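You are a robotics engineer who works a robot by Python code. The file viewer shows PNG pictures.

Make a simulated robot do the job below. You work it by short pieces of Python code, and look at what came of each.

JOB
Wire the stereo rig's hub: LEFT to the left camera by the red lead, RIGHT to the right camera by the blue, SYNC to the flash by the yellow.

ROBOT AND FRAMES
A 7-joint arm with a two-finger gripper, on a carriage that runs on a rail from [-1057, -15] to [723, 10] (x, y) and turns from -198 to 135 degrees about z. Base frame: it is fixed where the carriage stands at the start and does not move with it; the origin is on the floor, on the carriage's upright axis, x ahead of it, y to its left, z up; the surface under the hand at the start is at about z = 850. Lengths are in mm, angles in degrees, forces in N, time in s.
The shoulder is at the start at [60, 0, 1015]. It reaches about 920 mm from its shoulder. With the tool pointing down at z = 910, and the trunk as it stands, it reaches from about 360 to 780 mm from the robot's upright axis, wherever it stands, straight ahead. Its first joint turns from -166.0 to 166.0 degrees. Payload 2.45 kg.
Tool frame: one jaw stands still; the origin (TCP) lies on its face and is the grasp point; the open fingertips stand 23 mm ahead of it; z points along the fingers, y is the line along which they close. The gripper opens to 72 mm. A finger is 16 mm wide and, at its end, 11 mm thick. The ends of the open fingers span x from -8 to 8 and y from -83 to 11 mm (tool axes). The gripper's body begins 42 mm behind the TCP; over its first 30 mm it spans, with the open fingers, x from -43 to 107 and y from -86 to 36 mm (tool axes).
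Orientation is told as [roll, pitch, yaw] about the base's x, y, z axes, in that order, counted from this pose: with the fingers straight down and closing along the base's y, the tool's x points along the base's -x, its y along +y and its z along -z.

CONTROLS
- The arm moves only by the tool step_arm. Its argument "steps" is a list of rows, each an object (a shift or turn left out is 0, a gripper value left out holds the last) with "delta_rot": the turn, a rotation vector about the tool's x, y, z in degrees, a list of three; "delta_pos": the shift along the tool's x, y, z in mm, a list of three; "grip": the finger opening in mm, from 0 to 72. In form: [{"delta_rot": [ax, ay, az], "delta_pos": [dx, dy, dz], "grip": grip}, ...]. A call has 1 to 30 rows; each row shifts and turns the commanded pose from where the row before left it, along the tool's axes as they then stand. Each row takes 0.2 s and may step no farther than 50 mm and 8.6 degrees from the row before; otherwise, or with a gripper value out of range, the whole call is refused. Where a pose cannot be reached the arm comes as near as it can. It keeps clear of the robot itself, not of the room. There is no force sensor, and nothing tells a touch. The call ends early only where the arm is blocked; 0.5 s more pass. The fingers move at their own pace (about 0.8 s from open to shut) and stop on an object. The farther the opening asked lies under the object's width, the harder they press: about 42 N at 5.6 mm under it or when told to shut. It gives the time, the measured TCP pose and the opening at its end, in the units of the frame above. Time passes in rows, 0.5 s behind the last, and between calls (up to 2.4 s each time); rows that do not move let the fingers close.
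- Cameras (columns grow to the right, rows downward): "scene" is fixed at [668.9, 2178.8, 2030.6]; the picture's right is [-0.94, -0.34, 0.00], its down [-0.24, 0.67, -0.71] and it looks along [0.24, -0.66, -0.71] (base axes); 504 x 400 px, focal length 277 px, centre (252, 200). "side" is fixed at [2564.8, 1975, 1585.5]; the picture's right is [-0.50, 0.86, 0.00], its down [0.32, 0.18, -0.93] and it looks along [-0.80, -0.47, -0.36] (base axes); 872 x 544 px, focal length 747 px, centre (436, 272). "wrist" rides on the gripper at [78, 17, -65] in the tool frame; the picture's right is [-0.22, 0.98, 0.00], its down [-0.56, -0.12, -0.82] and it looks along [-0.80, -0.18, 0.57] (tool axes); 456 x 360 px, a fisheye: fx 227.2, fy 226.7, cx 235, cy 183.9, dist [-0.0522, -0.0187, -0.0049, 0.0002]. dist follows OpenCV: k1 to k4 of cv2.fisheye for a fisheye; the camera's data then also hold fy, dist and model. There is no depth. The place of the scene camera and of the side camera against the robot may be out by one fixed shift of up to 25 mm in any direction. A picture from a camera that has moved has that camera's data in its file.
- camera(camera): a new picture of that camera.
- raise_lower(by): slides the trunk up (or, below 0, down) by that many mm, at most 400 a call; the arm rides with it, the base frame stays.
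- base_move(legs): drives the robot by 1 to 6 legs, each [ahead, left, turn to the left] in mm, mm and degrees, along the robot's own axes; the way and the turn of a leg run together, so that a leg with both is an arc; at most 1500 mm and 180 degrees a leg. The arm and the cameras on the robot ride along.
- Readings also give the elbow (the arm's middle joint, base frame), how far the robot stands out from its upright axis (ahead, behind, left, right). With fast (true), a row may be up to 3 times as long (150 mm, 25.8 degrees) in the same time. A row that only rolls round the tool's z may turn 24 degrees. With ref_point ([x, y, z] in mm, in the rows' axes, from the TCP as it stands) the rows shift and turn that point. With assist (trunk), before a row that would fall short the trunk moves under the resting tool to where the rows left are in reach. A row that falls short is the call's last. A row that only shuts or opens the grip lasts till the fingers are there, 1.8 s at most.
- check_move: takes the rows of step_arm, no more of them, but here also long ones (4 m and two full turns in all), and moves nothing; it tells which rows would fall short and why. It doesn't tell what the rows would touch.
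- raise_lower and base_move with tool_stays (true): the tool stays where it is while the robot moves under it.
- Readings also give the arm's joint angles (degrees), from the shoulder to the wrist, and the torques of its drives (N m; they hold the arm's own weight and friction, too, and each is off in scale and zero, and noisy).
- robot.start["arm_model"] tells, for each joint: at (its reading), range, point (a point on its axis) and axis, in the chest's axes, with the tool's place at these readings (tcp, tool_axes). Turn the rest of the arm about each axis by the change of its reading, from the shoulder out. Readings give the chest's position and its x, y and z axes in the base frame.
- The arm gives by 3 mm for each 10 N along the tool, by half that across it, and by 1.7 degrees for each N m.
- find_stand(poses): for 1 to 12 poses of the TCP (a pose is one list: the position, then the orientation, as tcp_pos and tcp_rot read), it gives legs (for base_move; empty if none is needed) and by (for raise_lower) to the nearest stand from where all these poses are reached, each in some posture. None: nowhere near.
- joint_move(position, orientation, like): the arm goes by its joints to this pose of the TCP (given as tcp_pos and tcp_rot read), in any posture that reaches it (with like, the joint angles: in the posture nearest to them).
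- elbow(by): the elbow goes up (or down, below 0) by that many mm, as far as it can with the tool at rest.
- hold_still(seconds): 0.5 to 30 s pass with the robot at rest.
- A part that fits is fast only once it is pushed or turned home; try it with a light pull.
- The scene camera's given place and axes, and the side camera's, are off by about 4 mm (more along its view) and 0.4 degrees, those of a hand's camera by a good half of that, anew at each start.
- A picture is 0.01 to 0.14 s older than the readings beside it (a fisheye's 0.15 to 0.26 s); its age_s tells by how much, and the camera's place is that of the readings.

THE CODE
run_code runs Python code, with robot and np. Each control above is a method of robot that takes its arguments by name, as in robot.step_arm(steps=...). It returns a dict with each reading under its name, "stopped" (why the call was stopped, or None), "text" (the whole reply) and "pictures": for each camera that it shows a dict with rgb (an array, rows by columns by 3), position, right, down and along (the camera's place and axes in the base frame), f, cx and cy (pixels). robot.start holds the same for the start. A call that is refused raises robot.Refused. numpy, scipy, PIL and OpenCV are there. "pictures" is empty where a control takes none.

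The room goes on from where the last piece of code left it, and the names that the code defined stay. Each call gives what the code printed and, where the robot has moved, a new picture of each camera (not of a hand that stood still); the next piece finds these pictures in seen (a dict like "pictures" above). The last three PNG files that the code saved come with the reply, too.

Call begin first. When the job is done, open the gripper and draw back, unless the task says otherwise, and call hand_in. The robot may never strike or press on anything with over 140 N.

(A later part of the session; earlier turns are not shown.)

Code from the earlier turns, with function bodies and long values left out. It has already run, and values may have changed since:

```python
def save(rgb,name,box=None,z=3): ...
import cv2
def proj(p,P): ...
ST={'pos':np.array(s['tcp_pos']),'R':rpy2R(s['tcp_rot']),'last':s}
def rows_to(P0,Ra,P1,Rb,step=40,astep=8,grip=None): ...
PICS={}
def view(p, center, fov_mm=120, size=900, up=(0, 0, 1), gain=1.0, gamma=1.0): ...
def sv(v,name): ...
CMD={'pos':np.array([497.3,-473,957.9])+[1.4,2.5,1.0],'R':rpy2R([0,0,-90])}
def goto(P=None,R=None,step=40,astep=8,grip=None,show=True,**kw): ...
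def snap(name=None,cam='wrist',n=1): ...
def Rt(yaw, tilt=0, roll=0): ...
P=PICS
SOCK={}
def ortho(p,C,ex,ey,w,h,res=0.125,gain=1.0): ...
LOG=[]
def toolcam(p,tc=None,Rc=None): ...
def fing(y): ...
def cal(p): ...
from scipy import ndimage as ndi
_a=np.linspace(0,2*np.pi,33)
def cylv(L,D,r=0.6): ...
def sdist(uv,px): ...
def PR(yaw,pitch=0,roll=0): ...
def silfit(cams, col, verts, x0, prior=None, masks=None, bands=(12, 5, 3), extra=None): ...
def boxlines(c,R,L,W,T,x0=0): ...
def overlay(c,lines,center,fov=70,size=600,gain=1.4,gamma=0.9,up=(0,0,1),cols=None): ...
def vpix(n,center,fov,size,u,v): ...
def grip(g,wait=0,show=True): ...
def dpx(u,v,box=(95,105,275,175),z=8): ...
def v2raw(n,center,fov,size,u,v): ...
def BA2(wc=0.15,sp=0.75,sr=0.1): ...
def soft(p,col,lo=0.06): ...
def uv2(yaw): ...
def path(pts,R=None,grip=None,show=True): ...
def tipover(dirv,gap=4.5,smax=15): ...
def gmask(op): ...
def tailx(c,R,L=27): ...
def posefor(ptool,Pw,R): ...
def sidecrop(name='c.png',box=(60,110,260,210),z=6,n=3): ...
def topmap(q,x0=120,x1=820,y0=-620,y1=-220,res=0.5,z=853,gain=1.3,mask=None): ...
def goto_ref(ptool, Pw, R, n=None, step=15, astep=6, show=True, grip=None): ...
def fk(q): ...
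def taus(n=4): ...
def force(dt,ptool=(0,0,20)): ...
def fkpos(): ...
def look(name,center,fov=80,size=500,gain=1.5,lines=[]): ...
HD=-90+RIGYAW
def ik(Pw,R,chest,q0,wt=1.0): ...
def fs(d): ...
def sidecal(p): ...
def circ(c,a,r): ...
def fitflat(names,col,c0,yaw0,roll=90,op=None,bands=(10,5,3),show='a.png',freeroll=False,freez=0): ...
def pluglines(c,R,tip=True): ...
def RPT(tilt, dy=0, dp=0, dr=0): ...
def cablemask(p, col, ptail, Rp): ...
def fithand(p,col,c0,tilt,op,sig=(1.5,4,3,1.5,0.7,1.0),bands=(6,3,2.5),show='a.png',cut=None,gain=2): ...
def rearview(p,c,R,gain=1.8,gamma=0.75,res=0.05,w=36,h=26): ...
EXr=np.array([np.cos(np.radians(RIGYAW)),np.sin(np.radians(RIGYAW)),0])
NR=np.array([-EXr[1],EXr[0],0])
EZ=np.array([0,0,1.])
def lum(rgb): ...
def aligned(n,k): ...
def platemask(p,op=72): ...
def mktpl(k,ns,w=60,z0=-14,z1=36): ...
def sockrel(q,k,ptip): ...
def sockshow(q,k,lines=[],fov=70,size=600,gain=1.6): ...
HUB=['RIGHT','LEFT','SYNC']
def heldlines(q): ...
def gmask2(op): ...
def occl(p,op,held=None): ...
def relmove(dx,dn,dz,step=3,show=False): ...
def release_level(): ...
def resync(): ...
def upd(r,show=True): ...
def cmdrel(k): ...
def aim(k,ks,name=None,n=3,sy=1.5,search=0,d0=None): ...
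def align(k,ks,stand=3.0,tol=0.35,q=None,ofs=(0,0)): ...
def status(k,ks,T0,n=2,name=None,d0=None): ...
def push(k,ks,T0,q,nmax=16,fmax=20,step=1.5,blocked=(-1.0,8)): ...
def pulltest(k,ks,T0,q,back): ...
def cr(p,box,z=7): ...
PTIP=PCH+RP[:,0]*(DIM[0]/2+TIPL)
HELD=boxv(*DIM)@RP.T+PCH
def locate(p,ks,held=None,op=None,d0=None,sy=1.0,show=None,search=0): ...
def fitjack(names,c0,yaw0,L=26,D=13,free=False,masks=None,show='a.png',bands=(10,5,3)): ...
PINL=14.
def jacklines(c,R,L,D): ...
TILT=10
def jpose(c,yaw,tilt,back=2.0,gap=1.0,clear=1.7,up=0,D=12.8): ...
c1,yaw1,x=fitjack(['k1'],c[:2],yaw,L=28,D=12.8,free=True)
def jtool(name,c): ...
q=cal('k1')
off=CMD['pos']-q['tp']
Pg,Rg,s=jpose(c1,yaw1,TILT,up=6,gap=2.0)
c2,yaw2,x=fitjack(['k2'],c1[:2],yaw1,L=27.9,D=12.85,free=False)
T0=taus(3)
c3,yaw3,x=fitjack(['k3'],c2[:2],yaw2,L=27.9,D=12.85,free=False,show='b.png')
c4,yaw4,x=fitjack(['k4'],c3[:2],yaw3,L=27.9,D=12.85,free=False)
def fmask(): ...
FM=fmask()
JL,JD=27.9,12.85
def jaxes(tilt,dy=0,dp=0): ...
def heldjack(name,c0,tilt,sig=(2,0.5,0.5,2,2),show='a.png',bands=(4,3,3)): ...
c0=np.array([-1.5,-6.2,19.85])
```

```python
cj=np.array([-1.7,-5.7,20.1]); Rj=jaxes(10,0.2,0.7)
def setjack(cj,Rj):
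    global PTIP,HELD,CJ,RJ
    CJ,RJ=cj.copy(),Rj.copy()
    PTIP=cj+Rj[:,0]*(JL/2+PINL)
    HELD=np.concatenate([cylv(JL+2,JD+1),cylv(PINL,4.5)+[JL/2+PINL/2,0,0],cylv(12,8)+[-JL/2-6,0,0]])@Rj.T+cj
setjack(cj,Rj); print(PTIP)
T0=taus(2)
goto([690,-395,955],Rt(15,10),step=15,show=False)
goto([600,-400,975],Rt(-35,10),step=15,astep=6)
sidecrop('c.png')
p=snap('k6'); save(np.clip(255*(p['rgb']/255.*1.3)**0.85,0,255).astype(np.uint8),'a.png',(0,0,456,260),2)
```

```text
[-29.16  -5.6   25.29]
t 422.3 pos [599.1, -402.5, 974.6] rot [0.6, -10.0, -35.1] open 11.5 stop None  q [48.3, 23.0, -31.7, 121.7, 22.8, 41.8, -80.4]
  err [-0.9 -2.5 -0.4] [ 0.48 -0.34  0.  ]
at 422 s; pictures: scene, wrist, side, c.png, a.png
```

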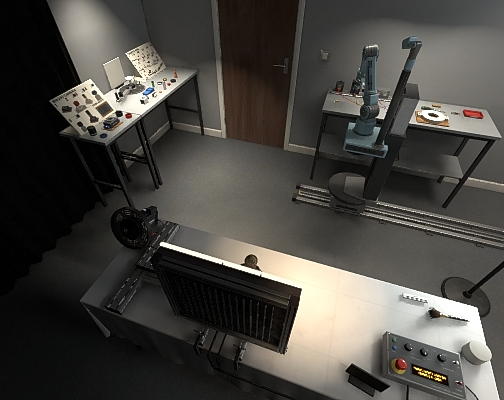

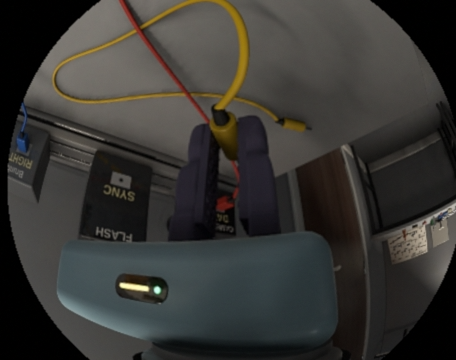

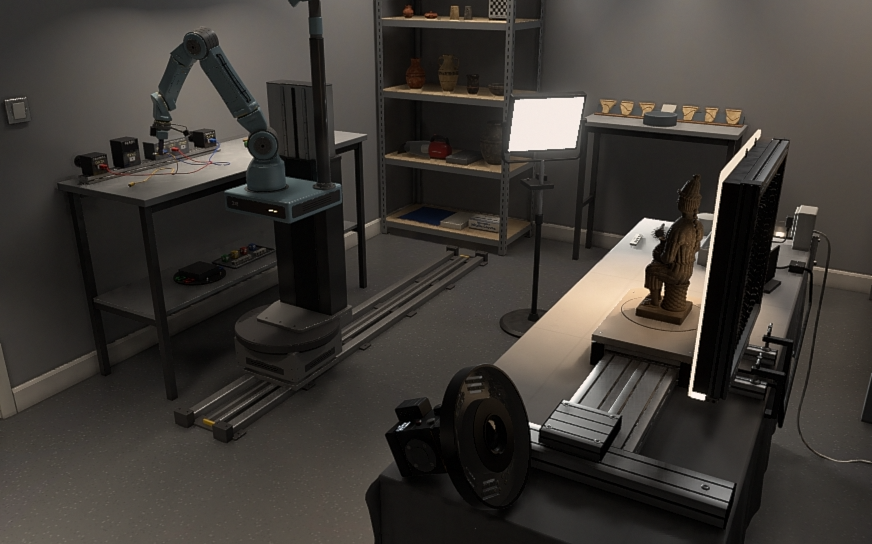

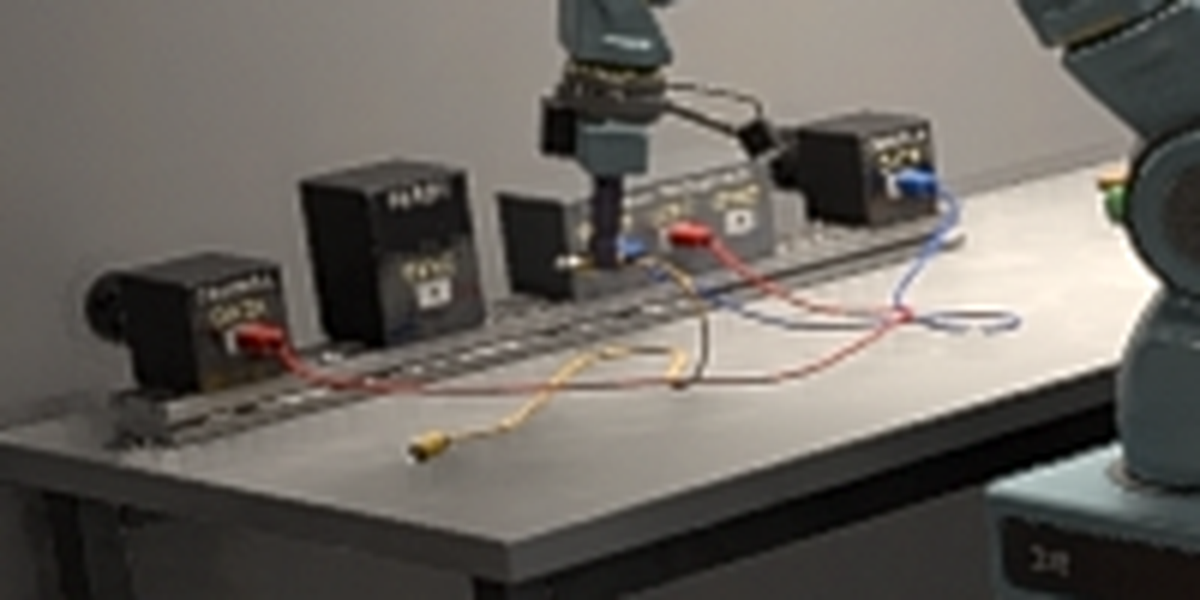

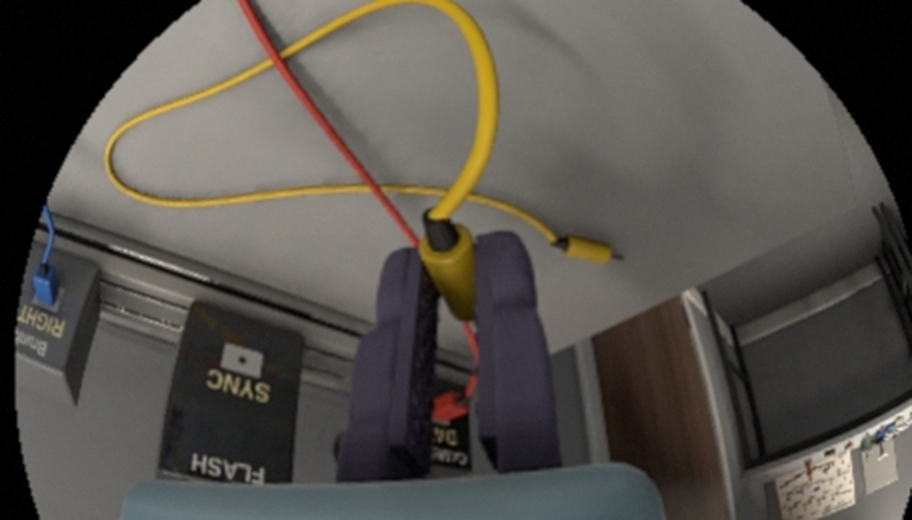

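```python
RH=Rt(HD,10)
goto([470,-450,975],Rt(-80,10),step=15,astep=6,show=False)
sidecrop('b.png')
goto(posefor(PTIP,SOCK['SYNC']+NR*55+EZ*25,RH),RH,step=15,astep=6)
sidecrop('c.png')
p=snap('k7',n=3); save(np.clip(255*(p['rgb']/255.*1.3)**0.85,0,255).astype(np.uint8),'a.png',(0,0,456,260),2)
```

```text
t 427.3 pos [326.0, -506.8, 954.5] rot [0.2, -9.7, -89.4] open 11.5 stop None  q [75.8, 39.2, -43.3, 103.9, 30.4, 51.9, -66.5]
  err [-0.48 -0.75 -2.5 ] [ 0.3  -0.19 -0.09]
at 427 s; pictures: scene, wrist, side, b.png, c.png, a.png
```

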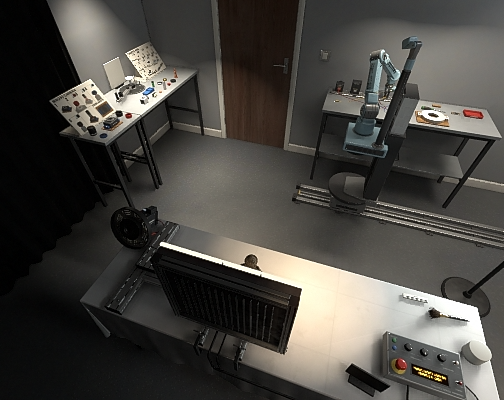

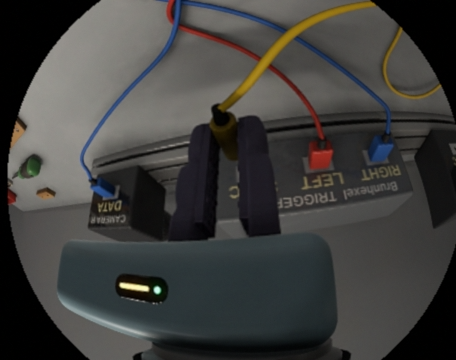

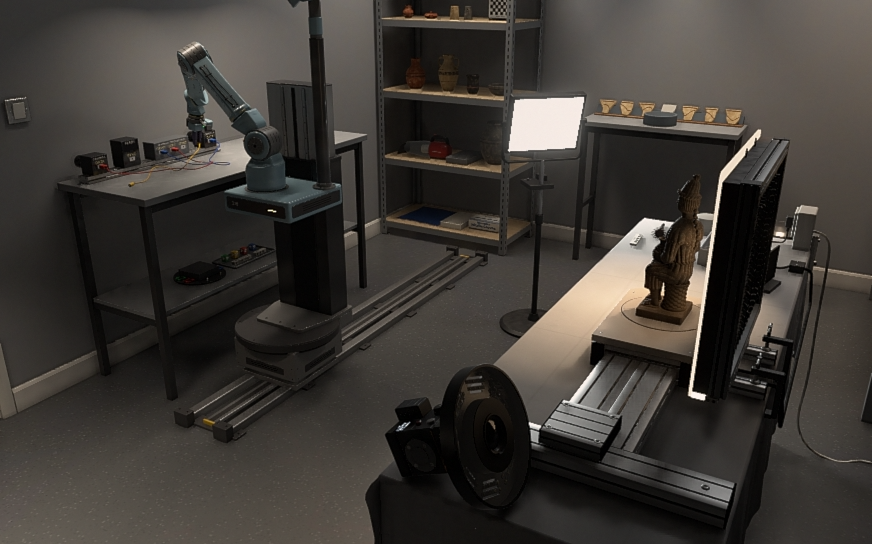

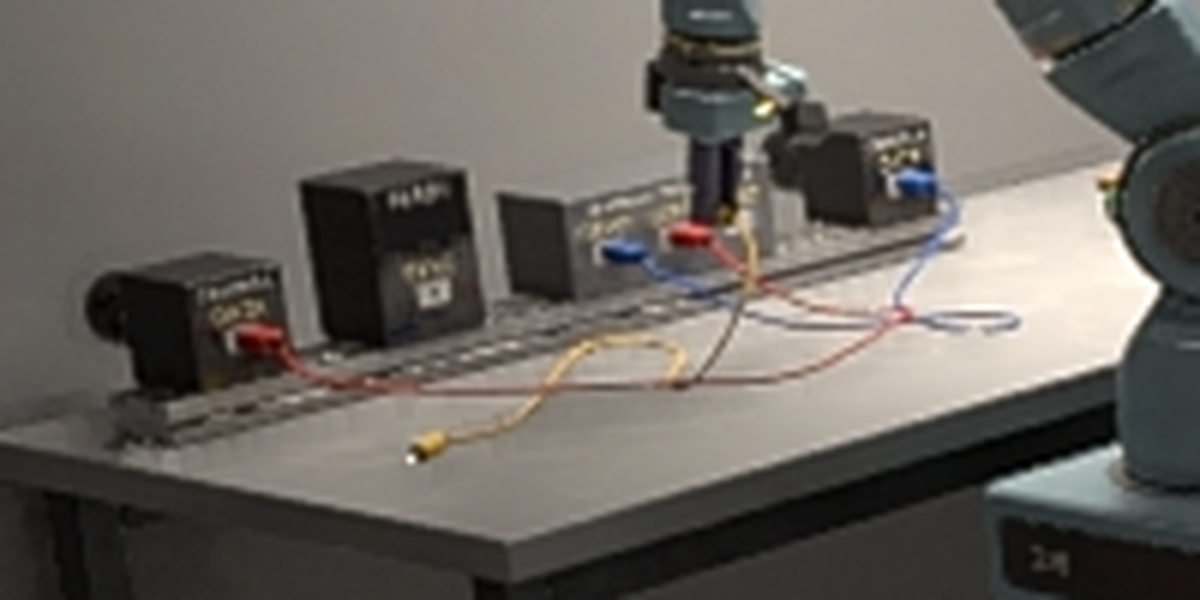

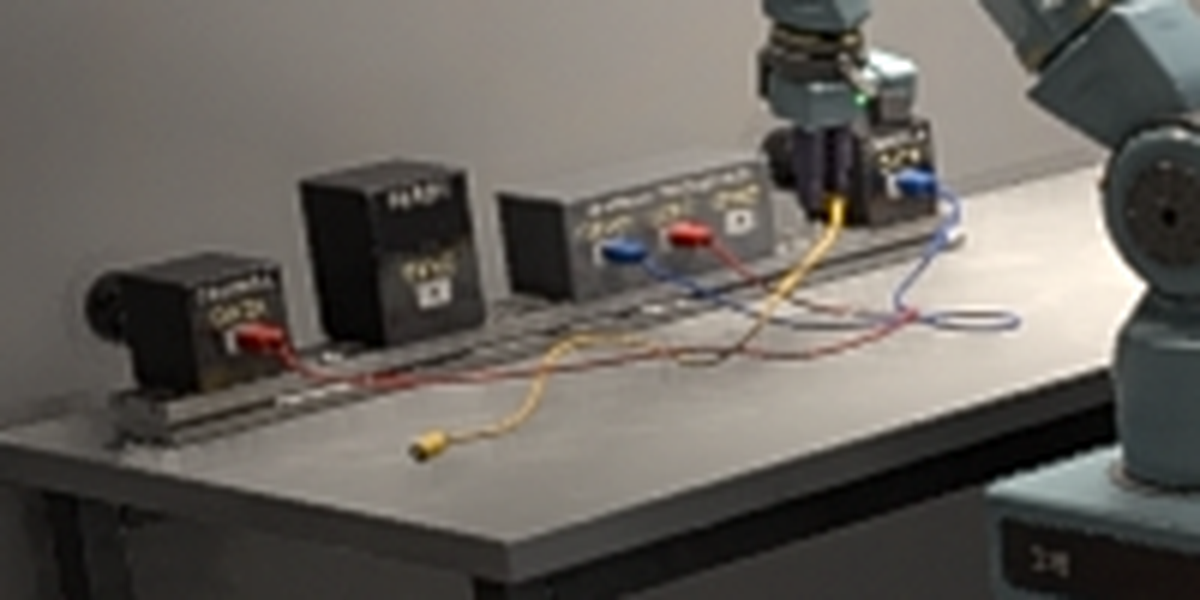

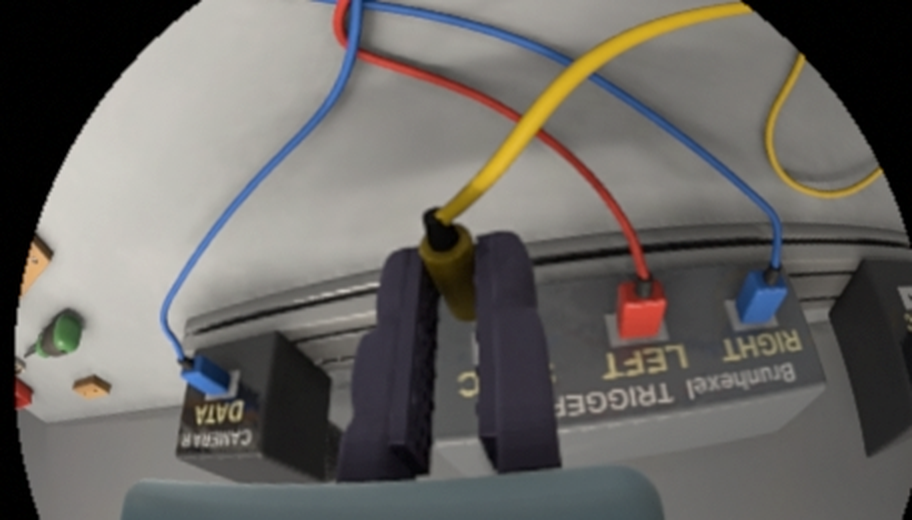

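```python
cj2,Rj2=heldjack('k7',cj,10,show='b.png')
goto(posefor(PTIP,SOCK['SYNC']+NR*20-EXr*26,RH),RH,step=10,show=False)
e,q=aim('SYNC',HUB,'k8',search=4.5,sy=2)
def jshow(q,k,fov=70,size=600,gain=2.0):
    C=SOCK[k]; rect=[C+EXr*13.4*s1+EZ*8.3*s2 for s1,s2 in((-1,-1),(1,-1),(1,1),(-1,1),(-1,-1))]
    hole=[C+2.35*(EXr*np.cos(t)+EZ*np.sin(t)) for t in _a]
    ls=jacklines(q['tp']+q['tR']@CJ,q['tR']@RJ,JL,JD)
    return overlay(q,[rect,hole]+ls,C,fov,size,gain=gain,gamma=0.8,cols=[(0,255,255)]*2+[(0,255,0)]*len(ls))
sv(np.hstack([jshow(q,'SYNC'),view(q,SOCK['SYNC'],70,600,gain=2,gamma=0.8)['rgb']]),'a.png')
```

```text
held [ 1.65  0.22 -0.84  2.92  0.32] sd [1.05 0.34 0.89 0.82 1.39] rms 0.195 c [-3.18 -5.48 21.21] tip [-30.64  -4.06  26.21]
vis [-25.28  18.75  -2.85] vis-cmd [ 0.72 -1.25 -2.85] d [ 1.2   0.09 -1.34] rms 0.28 [4155, 4115, 3090]
at 429 s; pictures: scene, wrist, side, b.png, a.png
```

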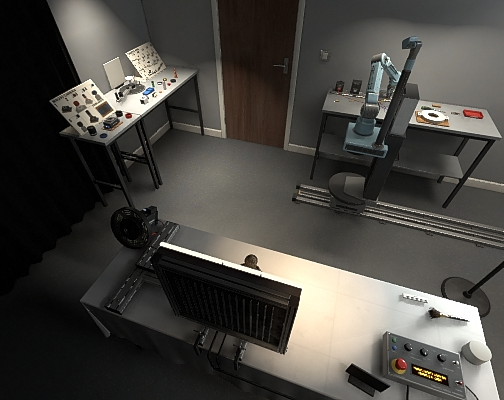

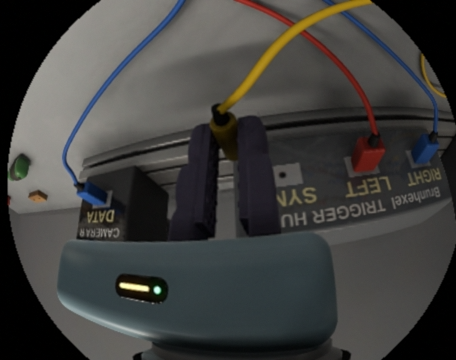

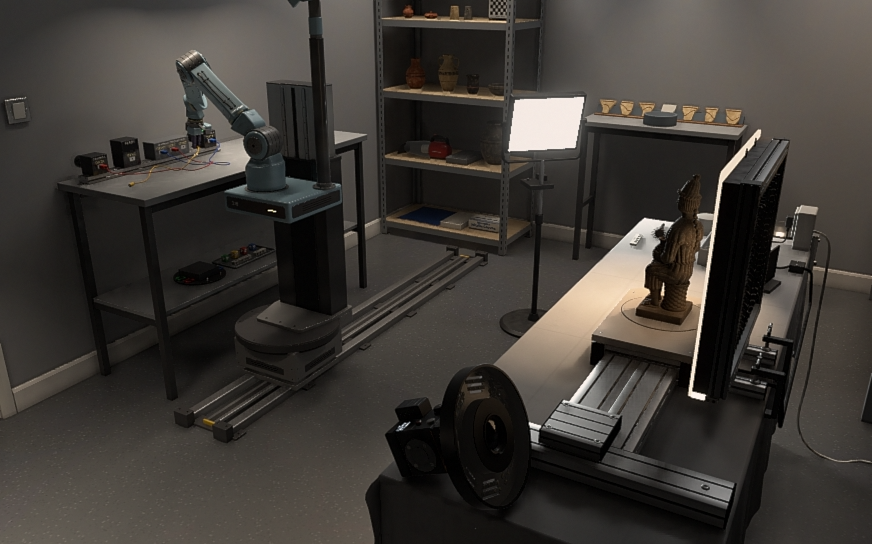

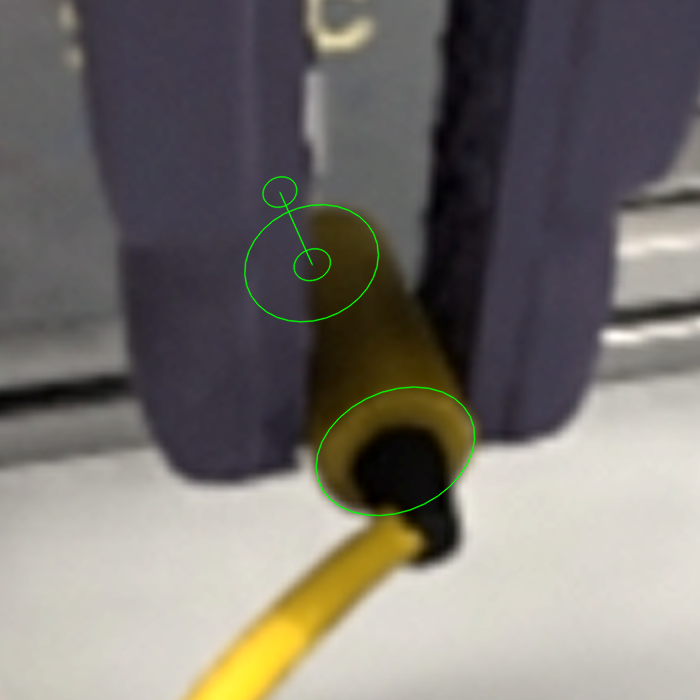

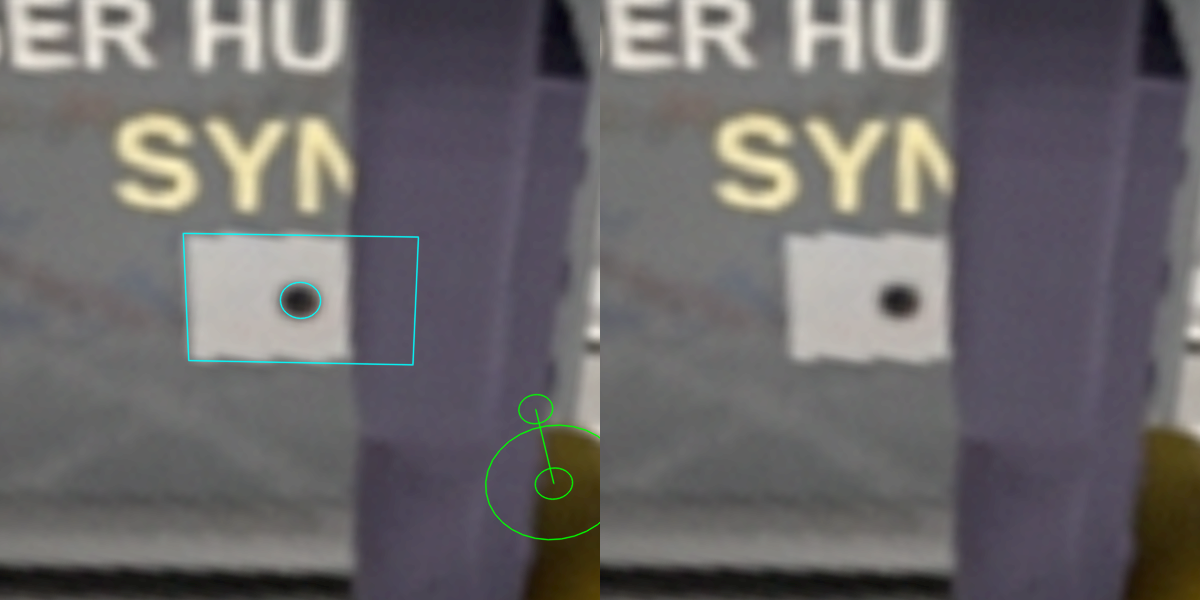

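```python
relmove(-e[0],0,-e[2],step=8)
e,q=aim('SYNC',HUB,d0=q['d'],sy=2)
relmove(-e[0],8-e[1],-e[2],step=5)
e,q=align('SYNC',HUB,4.0,q=q)
sv(np.hstack([jshow(q,'SYNC'),view(q,SOCK['SYNC'],70,600,gain=2,gamma=0.8)['rgb']]),'a.png')
sidecrop('c.png',box=(150,115,230,165),z=12)
```

```text
vis [-4.   18.62  0.15] vis-cmd [-3.28 -1.38 -2.7 ] d [-3.35 -0.12 -1.2 ] rms 0.28 [4232, 4271, 1977]
vis [ 2.84 10.64  0.99] vis-cmd [-0.44  1.26 -1.71] d [-1.94  1.39  0.1 ] rms 0.34 [4342, 4281, 1243]
vis [1.57 2.67 0.03] vis-cmd [ 0.85 -0.07 -1.78] d [ 0.61  0.95 -1.01] rms 0.35 [4337, 4301, 1241]
vis [-0.06  2.6  -0.14] vis-cmd [ 0.63 -1.47 -1.92] d [ 0.15 -1.04 -0.62] rms 0.35 [4319, 4275, 1393]
at 433 s; pictures: scene, wrist, side, a.png, c.png
```

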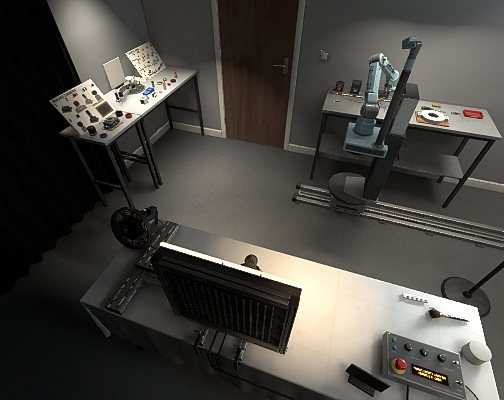

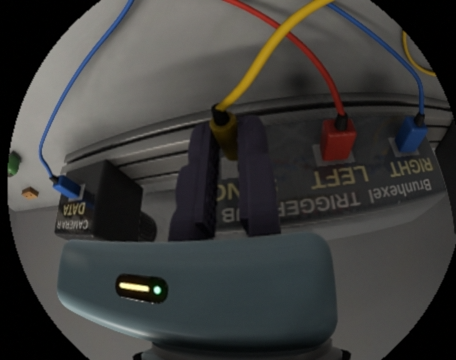

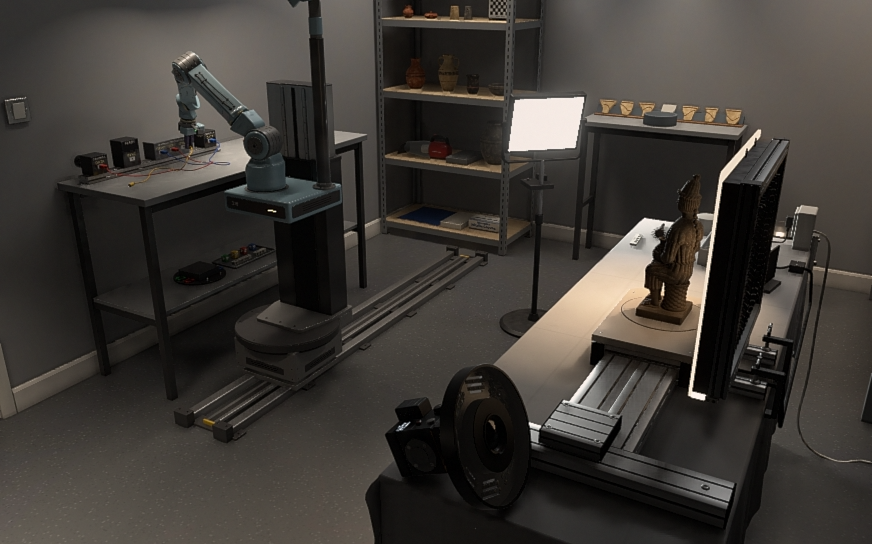

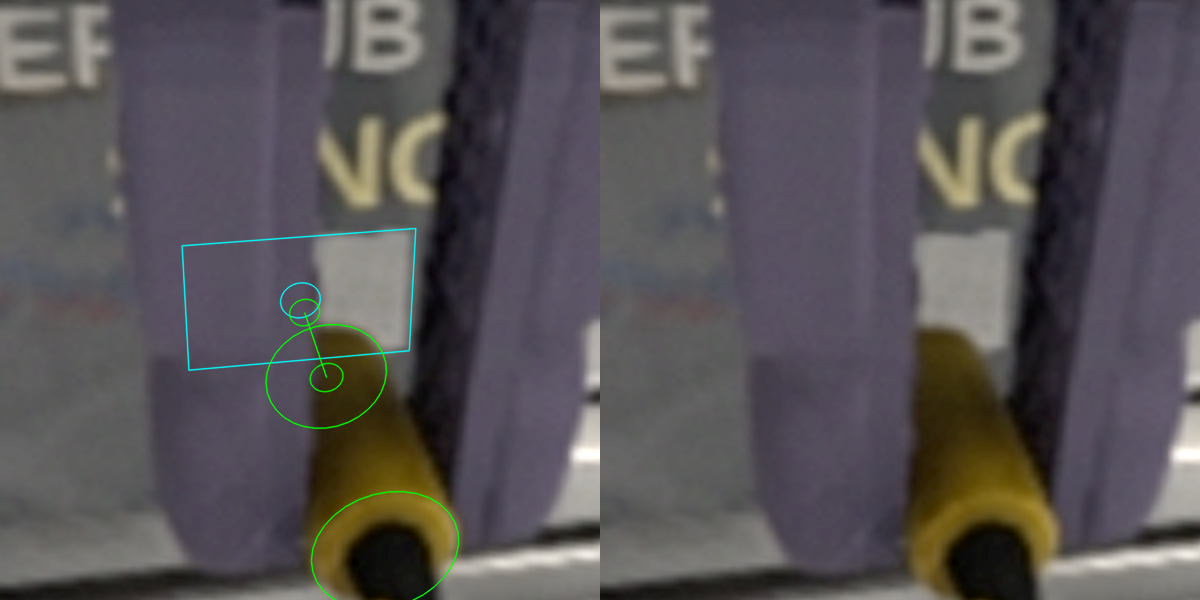

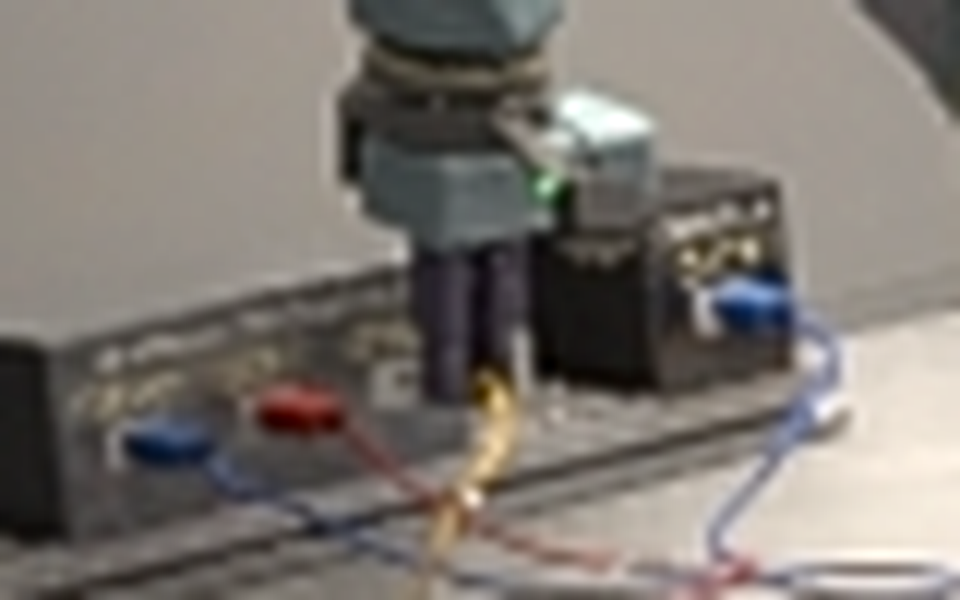

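```python
T0=taus(4)
e,F,q=push('SYNC',HUB,T0,q,nmax=16,fmax=18,step=1.5,blocked=(-1.5,7))
sv(np.hstack([jshow(q,'SYNC'),view(q,SOCK['SYNC'],70,600,gain=2,gamma=0.8)['rgb']]),'a.png')
```

```text
cmd [-0.69  2.57  1.78] vis [-0.4   2.07 -0.19] F [-0.32 -0.59 -0.84] rms 0.35
cmd [-0.69  1.07  1.78] vis [ 0.08  0.62 -1.21] F [-0.43 -0.78 -0.69] rms 0.35
cmd [-0.69 -0.43  1.78] vis [ 0.75 -1.31 -1.13] F [ 0.07 -0.74 -1.33] rms 0.36
cmd [-0.69 -1.93  1.78] vis [ 0.19 -2.44 -0.36] F [-0.16  0.04 -1.41] rms 0.35
cmd [-0.69 -3.43  1.78] vis [ 0.14 -4.01 -0.88] F [-1.05  1.14 -1.2 ] rms 0.35
cmd [-0.69 -4.93  1.78] vis [ 0.1  -5.08 -0.81] F [-0.29  3.11 -0.94] rms 0.36
cmd [-0.69 -6.43  1.78] vis [ 0.13 -6.41 -0.85] F [-0.03  2.39 -0.94] rms 0.36
cmd [-0.69 -7.93  1.78] vis [ 0.11 -8.   -0.78] F [ 0.59  2.73 -1.37] rms 0.38
cmd [-0.69 -9.43  1.78] vis [ 0.11 -8.63 -0.77] F [ 0.79  4.72 -1.08] rms 0.38
cmd [ -0.69 -10.93   1.78] vis [ 0.12 -9.88 -0.82] F [2.37 7.66 0.3 ] rms 0.39
cmd [ -0.69 -12.43   1.78] vis [  0.08 -10.11  -0.77] F [ 2.11  9.55 -1.24] rms 0.38
cmd [ -0.69 -13.93   1.78] vis [  0.11 -10.9   -0.82] F [ 2.1  11.48  0.93] rms 0.38
cmd [ -0.69 -15.43   1.78] vis [  0.2  -13.31  -0.88] F [ 1.05  7.95 -1.12] rms 0.38
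cmd [ -0.69 -16.93   1.78] vis [  0.12 -14.58  -0.86] F [0.37 9.15 1.02] rms 0.37
cmd [ -0.69 -18.43   1.78] vis [  0.12 -14.67  -0.87] F [ 1.48 15.63 -1.02] rms 0.37
cmd [ -0.69 -19.93   1.78] vis [  0.1  -14.62  -0.85] F [ 1.39 18.27 -0.78] rms 0.38
at 451 s; pictures: scene, wrist, side, a.png
```

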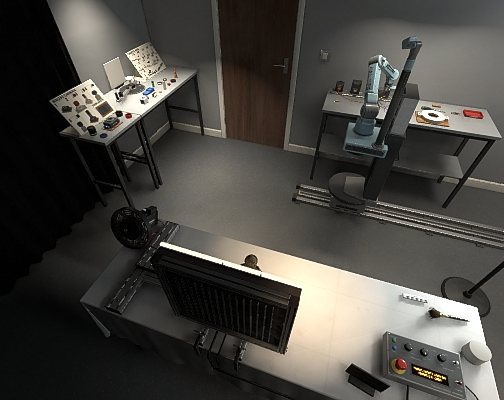

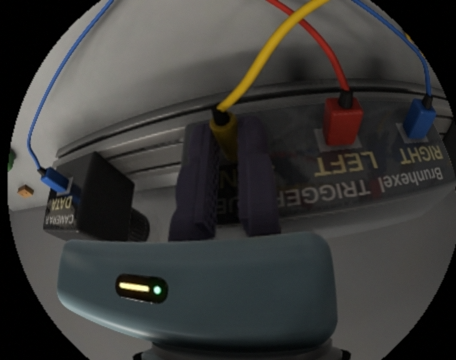

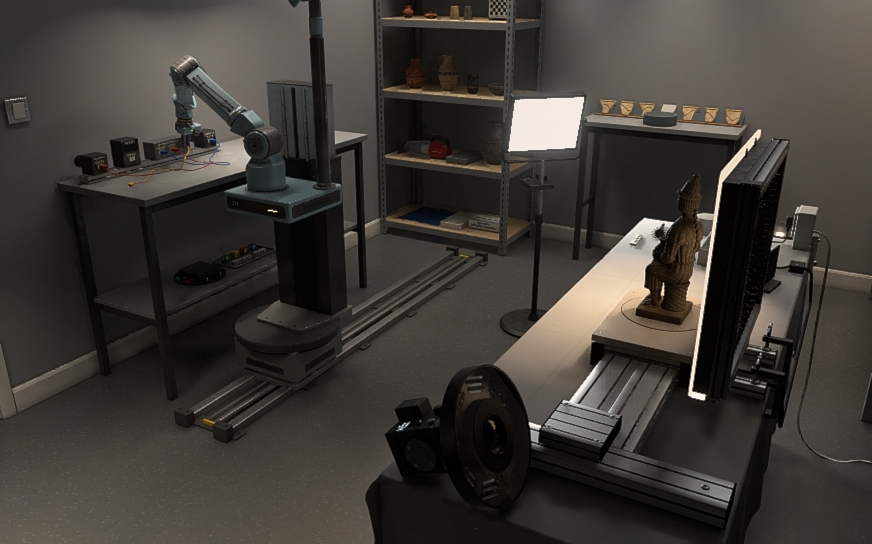

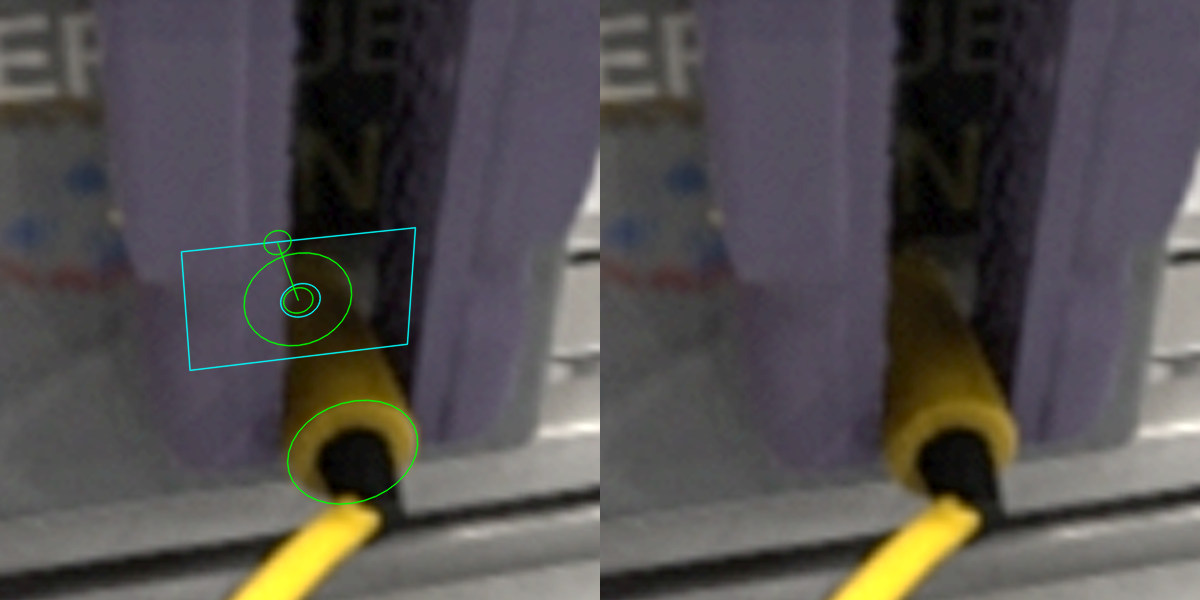

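```python
q=pulltest('SYNC',HUB,T0,q,back=5.5)
```

```text
cmd [ -0.69 -14.43   1.78] vis [  0.18 -14.8   -0.86] F [0.28 3.78 1.06] rms 0.37
cmd [ -0.69 -13.43   1.78] vis [  0.16 -14.72  -0.81] F [-0.55 -0.32 -0.94] rms 0.37
cmd [ -0.69 -12.43   1.78] vis [  0.2  -14.79  -0.84] F [-0.17 -3.34 -1.24] rms 0.37
cmd [ -0.69 -18.43   1.78] vis [  0.16 -14.9   -0.82] F [ 2.45 12.44 -1.24] rms 0.37
cmd [ -0.69 -14.63   1.78] vis [  0.12 -14.68  -0.76] F [1.18 3.22 0.54] rms 0.37
at 458 s; pictures: scene, wrist, side
```

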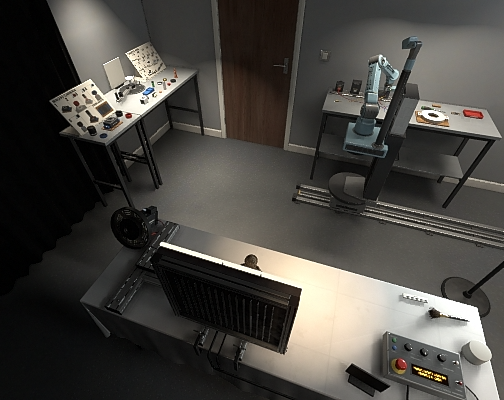

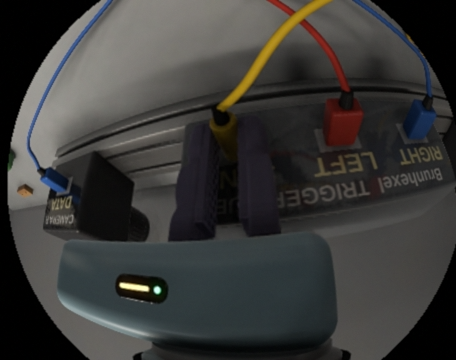

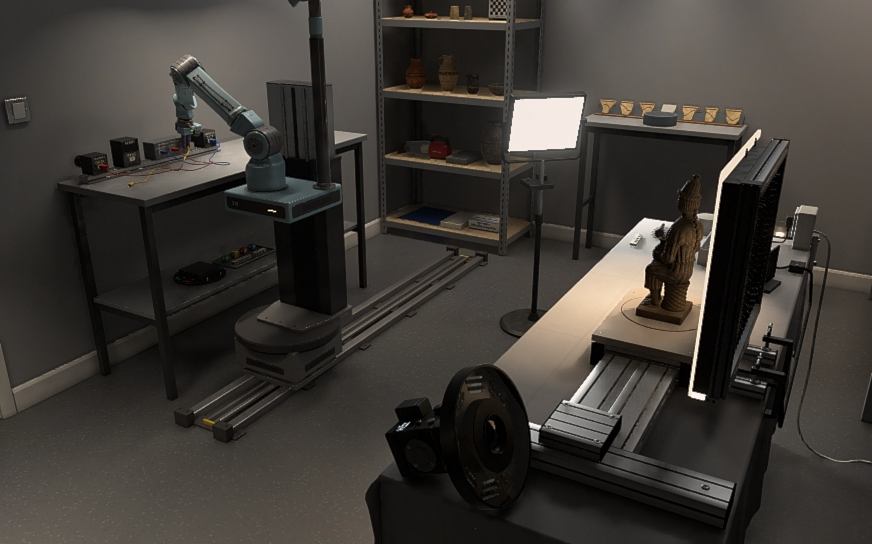

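```python
grip(30,1)
relmove(2.5,0,0)
goto(CMD['pos']+EZ*25+NR*6,step=8,show=False)
goto(CMD['pos']+EZ*15+NR*30-EXr*32,step=12)
p=snap('k9',n=3); q=locate(p,HUB,None,search=4.5)
sv(view(q,SOCK['SYNC']+EXr*50,200,(1200,600),gain=1.8,gamma=0.8)['rgb'],'a.png')
sidecrop('c.png')
```

```text
t 458.3 pos [327.6, -577.1, 931.0] rot [0.2, -9.6, -89.5] open 30.1 stop None  q [78.6, 48.8, -41.6, 89.2, 30.0, 58.2, -63.2]
t 461.1 pos [297.1, -540.3, 970.8] rot [0.1, -9.7, -89.6] open 30.1 stop None  q [80.3, 42.4, -43.0, 93.8, 26.3, 59.5, -66.4]
  err [ 0.38 -0.25 -2.98] [ 0.3  -0.1  -0.31]
at 461 s; pictures: scene, wrist, side, a.png, c.png
```

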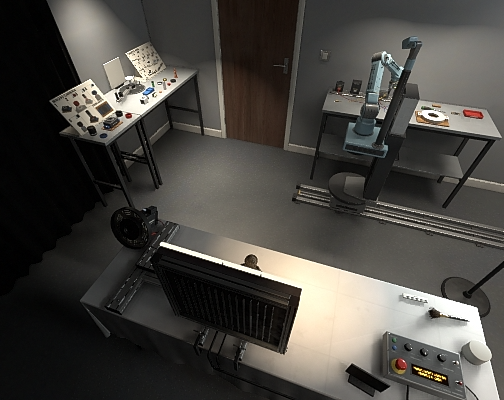

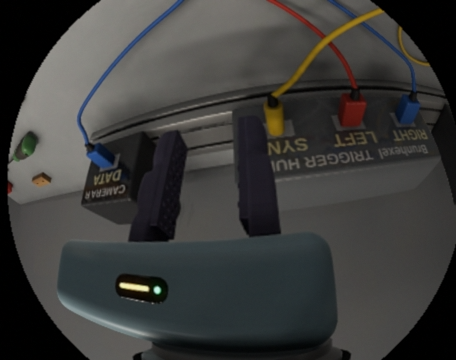

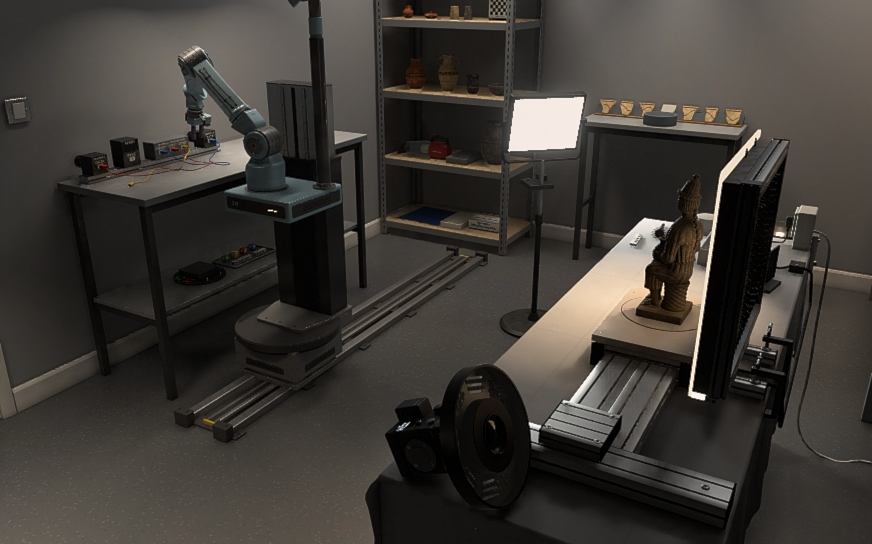

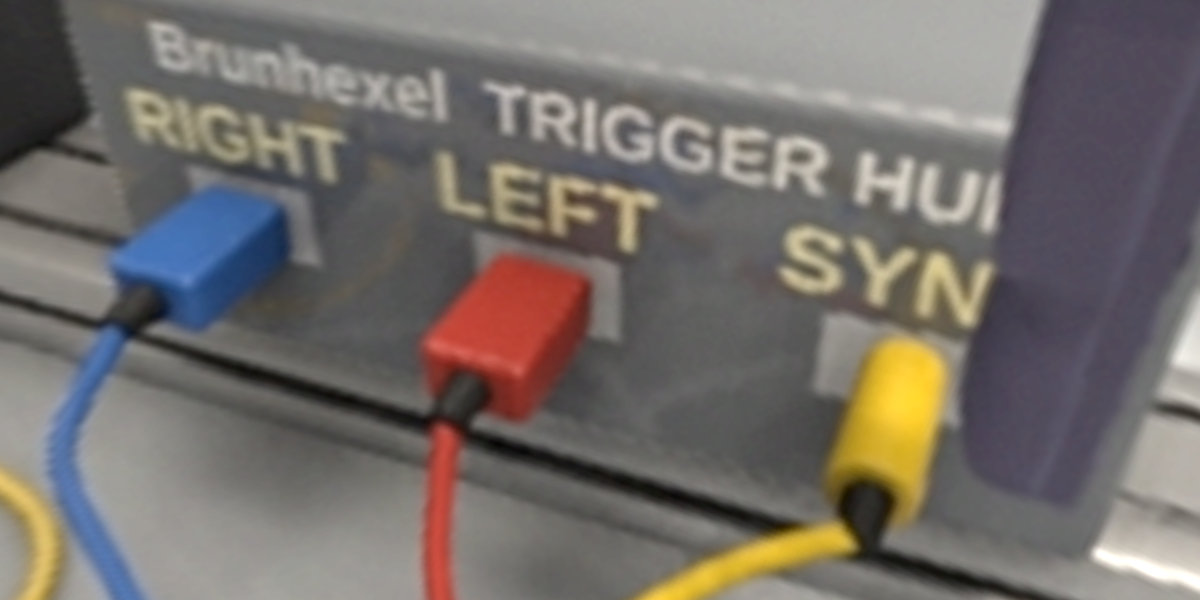

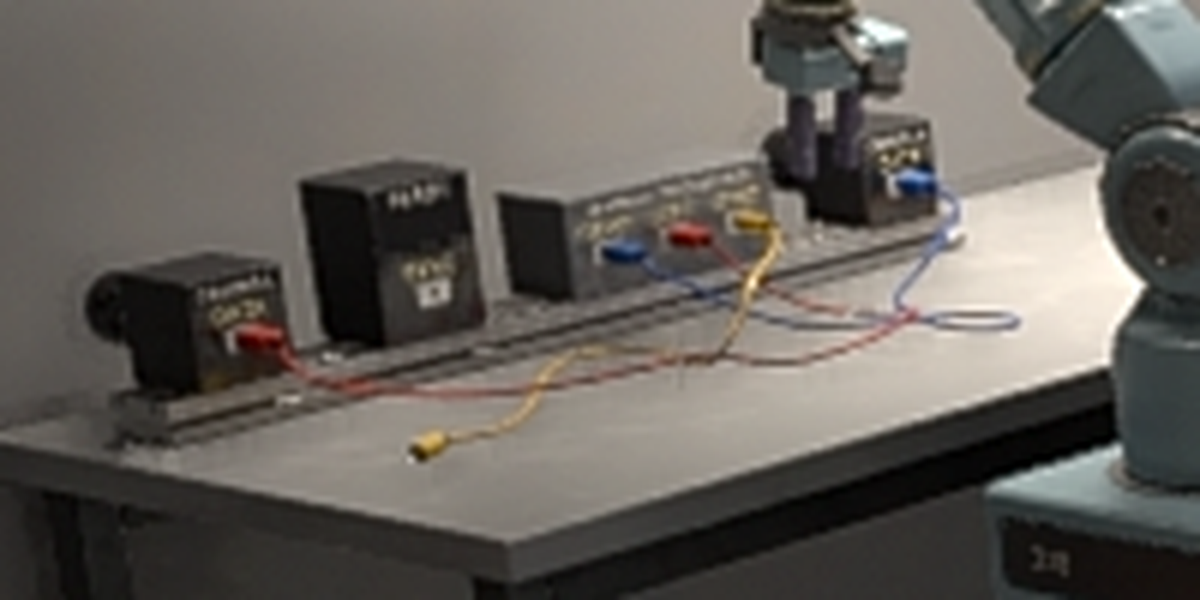

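```python
goto([330,-480,1010],step=25,show=False)
goto([600,-420,1000],Rt(-30,10),step=25,astep=6,show=False)
goto([725,-430,945],Rt(27,10),step=20,astep=6,grip=72)
grip(72,2,show=False)
p=snap('m0',n=4); op=ST['last']['opening']
im=ortho(toolcam(p),[0,-op,5],[1,0,0],[0,0,1],40,50,res=0.0625,gain=2.5)
for zz in (0,10,20,23): cv2.line(im,(0,int((zz-5+25)/0.0625)),(639,int((zz-5+25)/0.0625)),(0,255,0),1)
for xx in (-8,0,8): cv2.line(im,(int((xx+20)/0.0625),0),(int((xx+20)/0.0625),799),(0,255,0),1)
sv(im,'a.png')
for Pp,Rr,e_,er in LOG:
    if Pp[2]<885:
        z=Rr[:,2]; print(Pp, 'lean %.1f'%np.degrees(np.arccos(-z[2])), 'xz %.2f'%Rr[2,0])
```

```text
t 467.4 pos [725.4, -432.7, 944.2] rot [0.1, -10.4, 26.8] open 71.7 stop None  q [54.6, 34.5, -10.9, 102.5, 9.0, 53.8, -121.6]
  err [ 0.4 -2.7 -0.8] [ 0.27 -0.31 -0.18]
[ 706.73 -325.09  883.5 ] lean 0.0 xz 0.00
[ 649.89 -357.36  874.21] lean 50.0 xz 0.00
[ 660.28 -351.36  874.21] lean 50.0 xz 0.00
[ 660.28 -351.36  878.21] lean 50.0 xz 0.00
[ 720. -340.  878.] lean 0.0 xz 0.00
[ 720. -340.  877.] lean 0.0 xz 0.00
[ 720. -340.  876.] lean 0.0 xz 0.00
[ 720. -340.  875.] lean 0.0 xz 0.00
[ 720. -340.  874.] lean 0.0 xz 0.00
[ 720. -340.  873.] lean 0.0 xz 0.00
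[ 720. -340.  872.] lean 0.0 xz 0.00
[ 720. -340.  871.] lean 0.0 xz 0.00
[ 631.39 -355.18  880.97] lean 30.0 xz -0.50
[ 631.39 -355.18  875.95] lean 30.0 xz -0.50
[ 631.39 -355.18  883.95] lean 30.0 xz -0.50
[ 693.1  -268.44  880.97] lean 30.0 xz -0.50
[ 694.63 -269.95  874.63] lean 30.0 xz -0.50
[ 694.63 -269.95  884.63] lean 30.0 xz -0.50
[ 487.29 -455.87  881.14] lean 30.0 xz -0.50
[ 475.19 -417.47  876.26] lean 30.0 xz -0.50
[ 704.11 -392.78  882.04] lean 10.0 xz -0.17
[ 704.02 -392.6   875.74] lean 10.0 xz -0.17
at 468 s; pictures: scene, wrist, side, a.png
```

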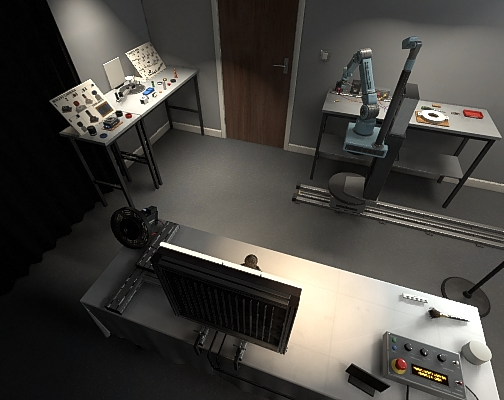

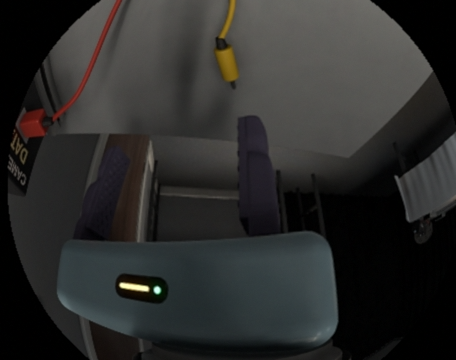

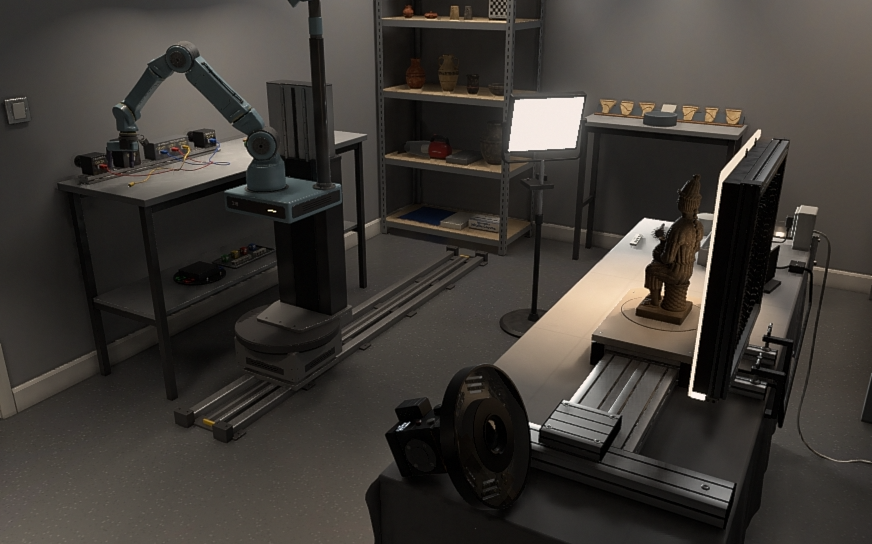

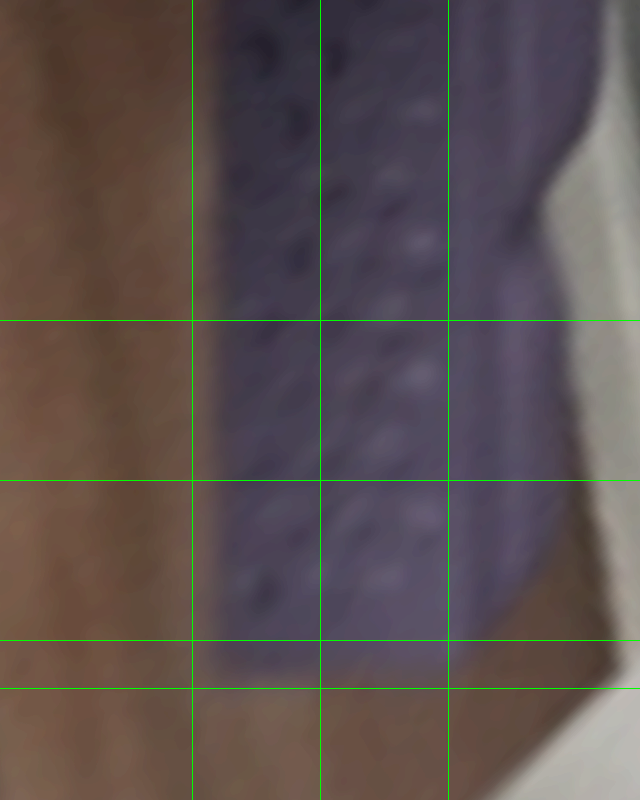

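```python
c1,yaw1,x=fitjack(['m0'],[735,-438],27,L=JL,D=JD,free=False,masks=[FM])
print(c1,yaw1)
Pg,Rg,s=jpose(c1,yaw1,30,back=0,up=20,gap=3,clear=1.2); print(Pg,s)
rows=rows_to(CMD['pos'],CMD['R'],Pg,Rg,20,6,None)
print(robot.check_move(steps=rows)['text'])
```

```text
jack [ 731.77 -434.75   25.54   27.9    12.85   -0.      0.      0.  ] rms 0.057
[ 731.77 -434.75  856.73] 25.5444482346575
[ 717.98 -430.92  895.42] 21.585337727721058
every row is in reach
at 468 s; pictures: scene, wrist, side, a.png
```

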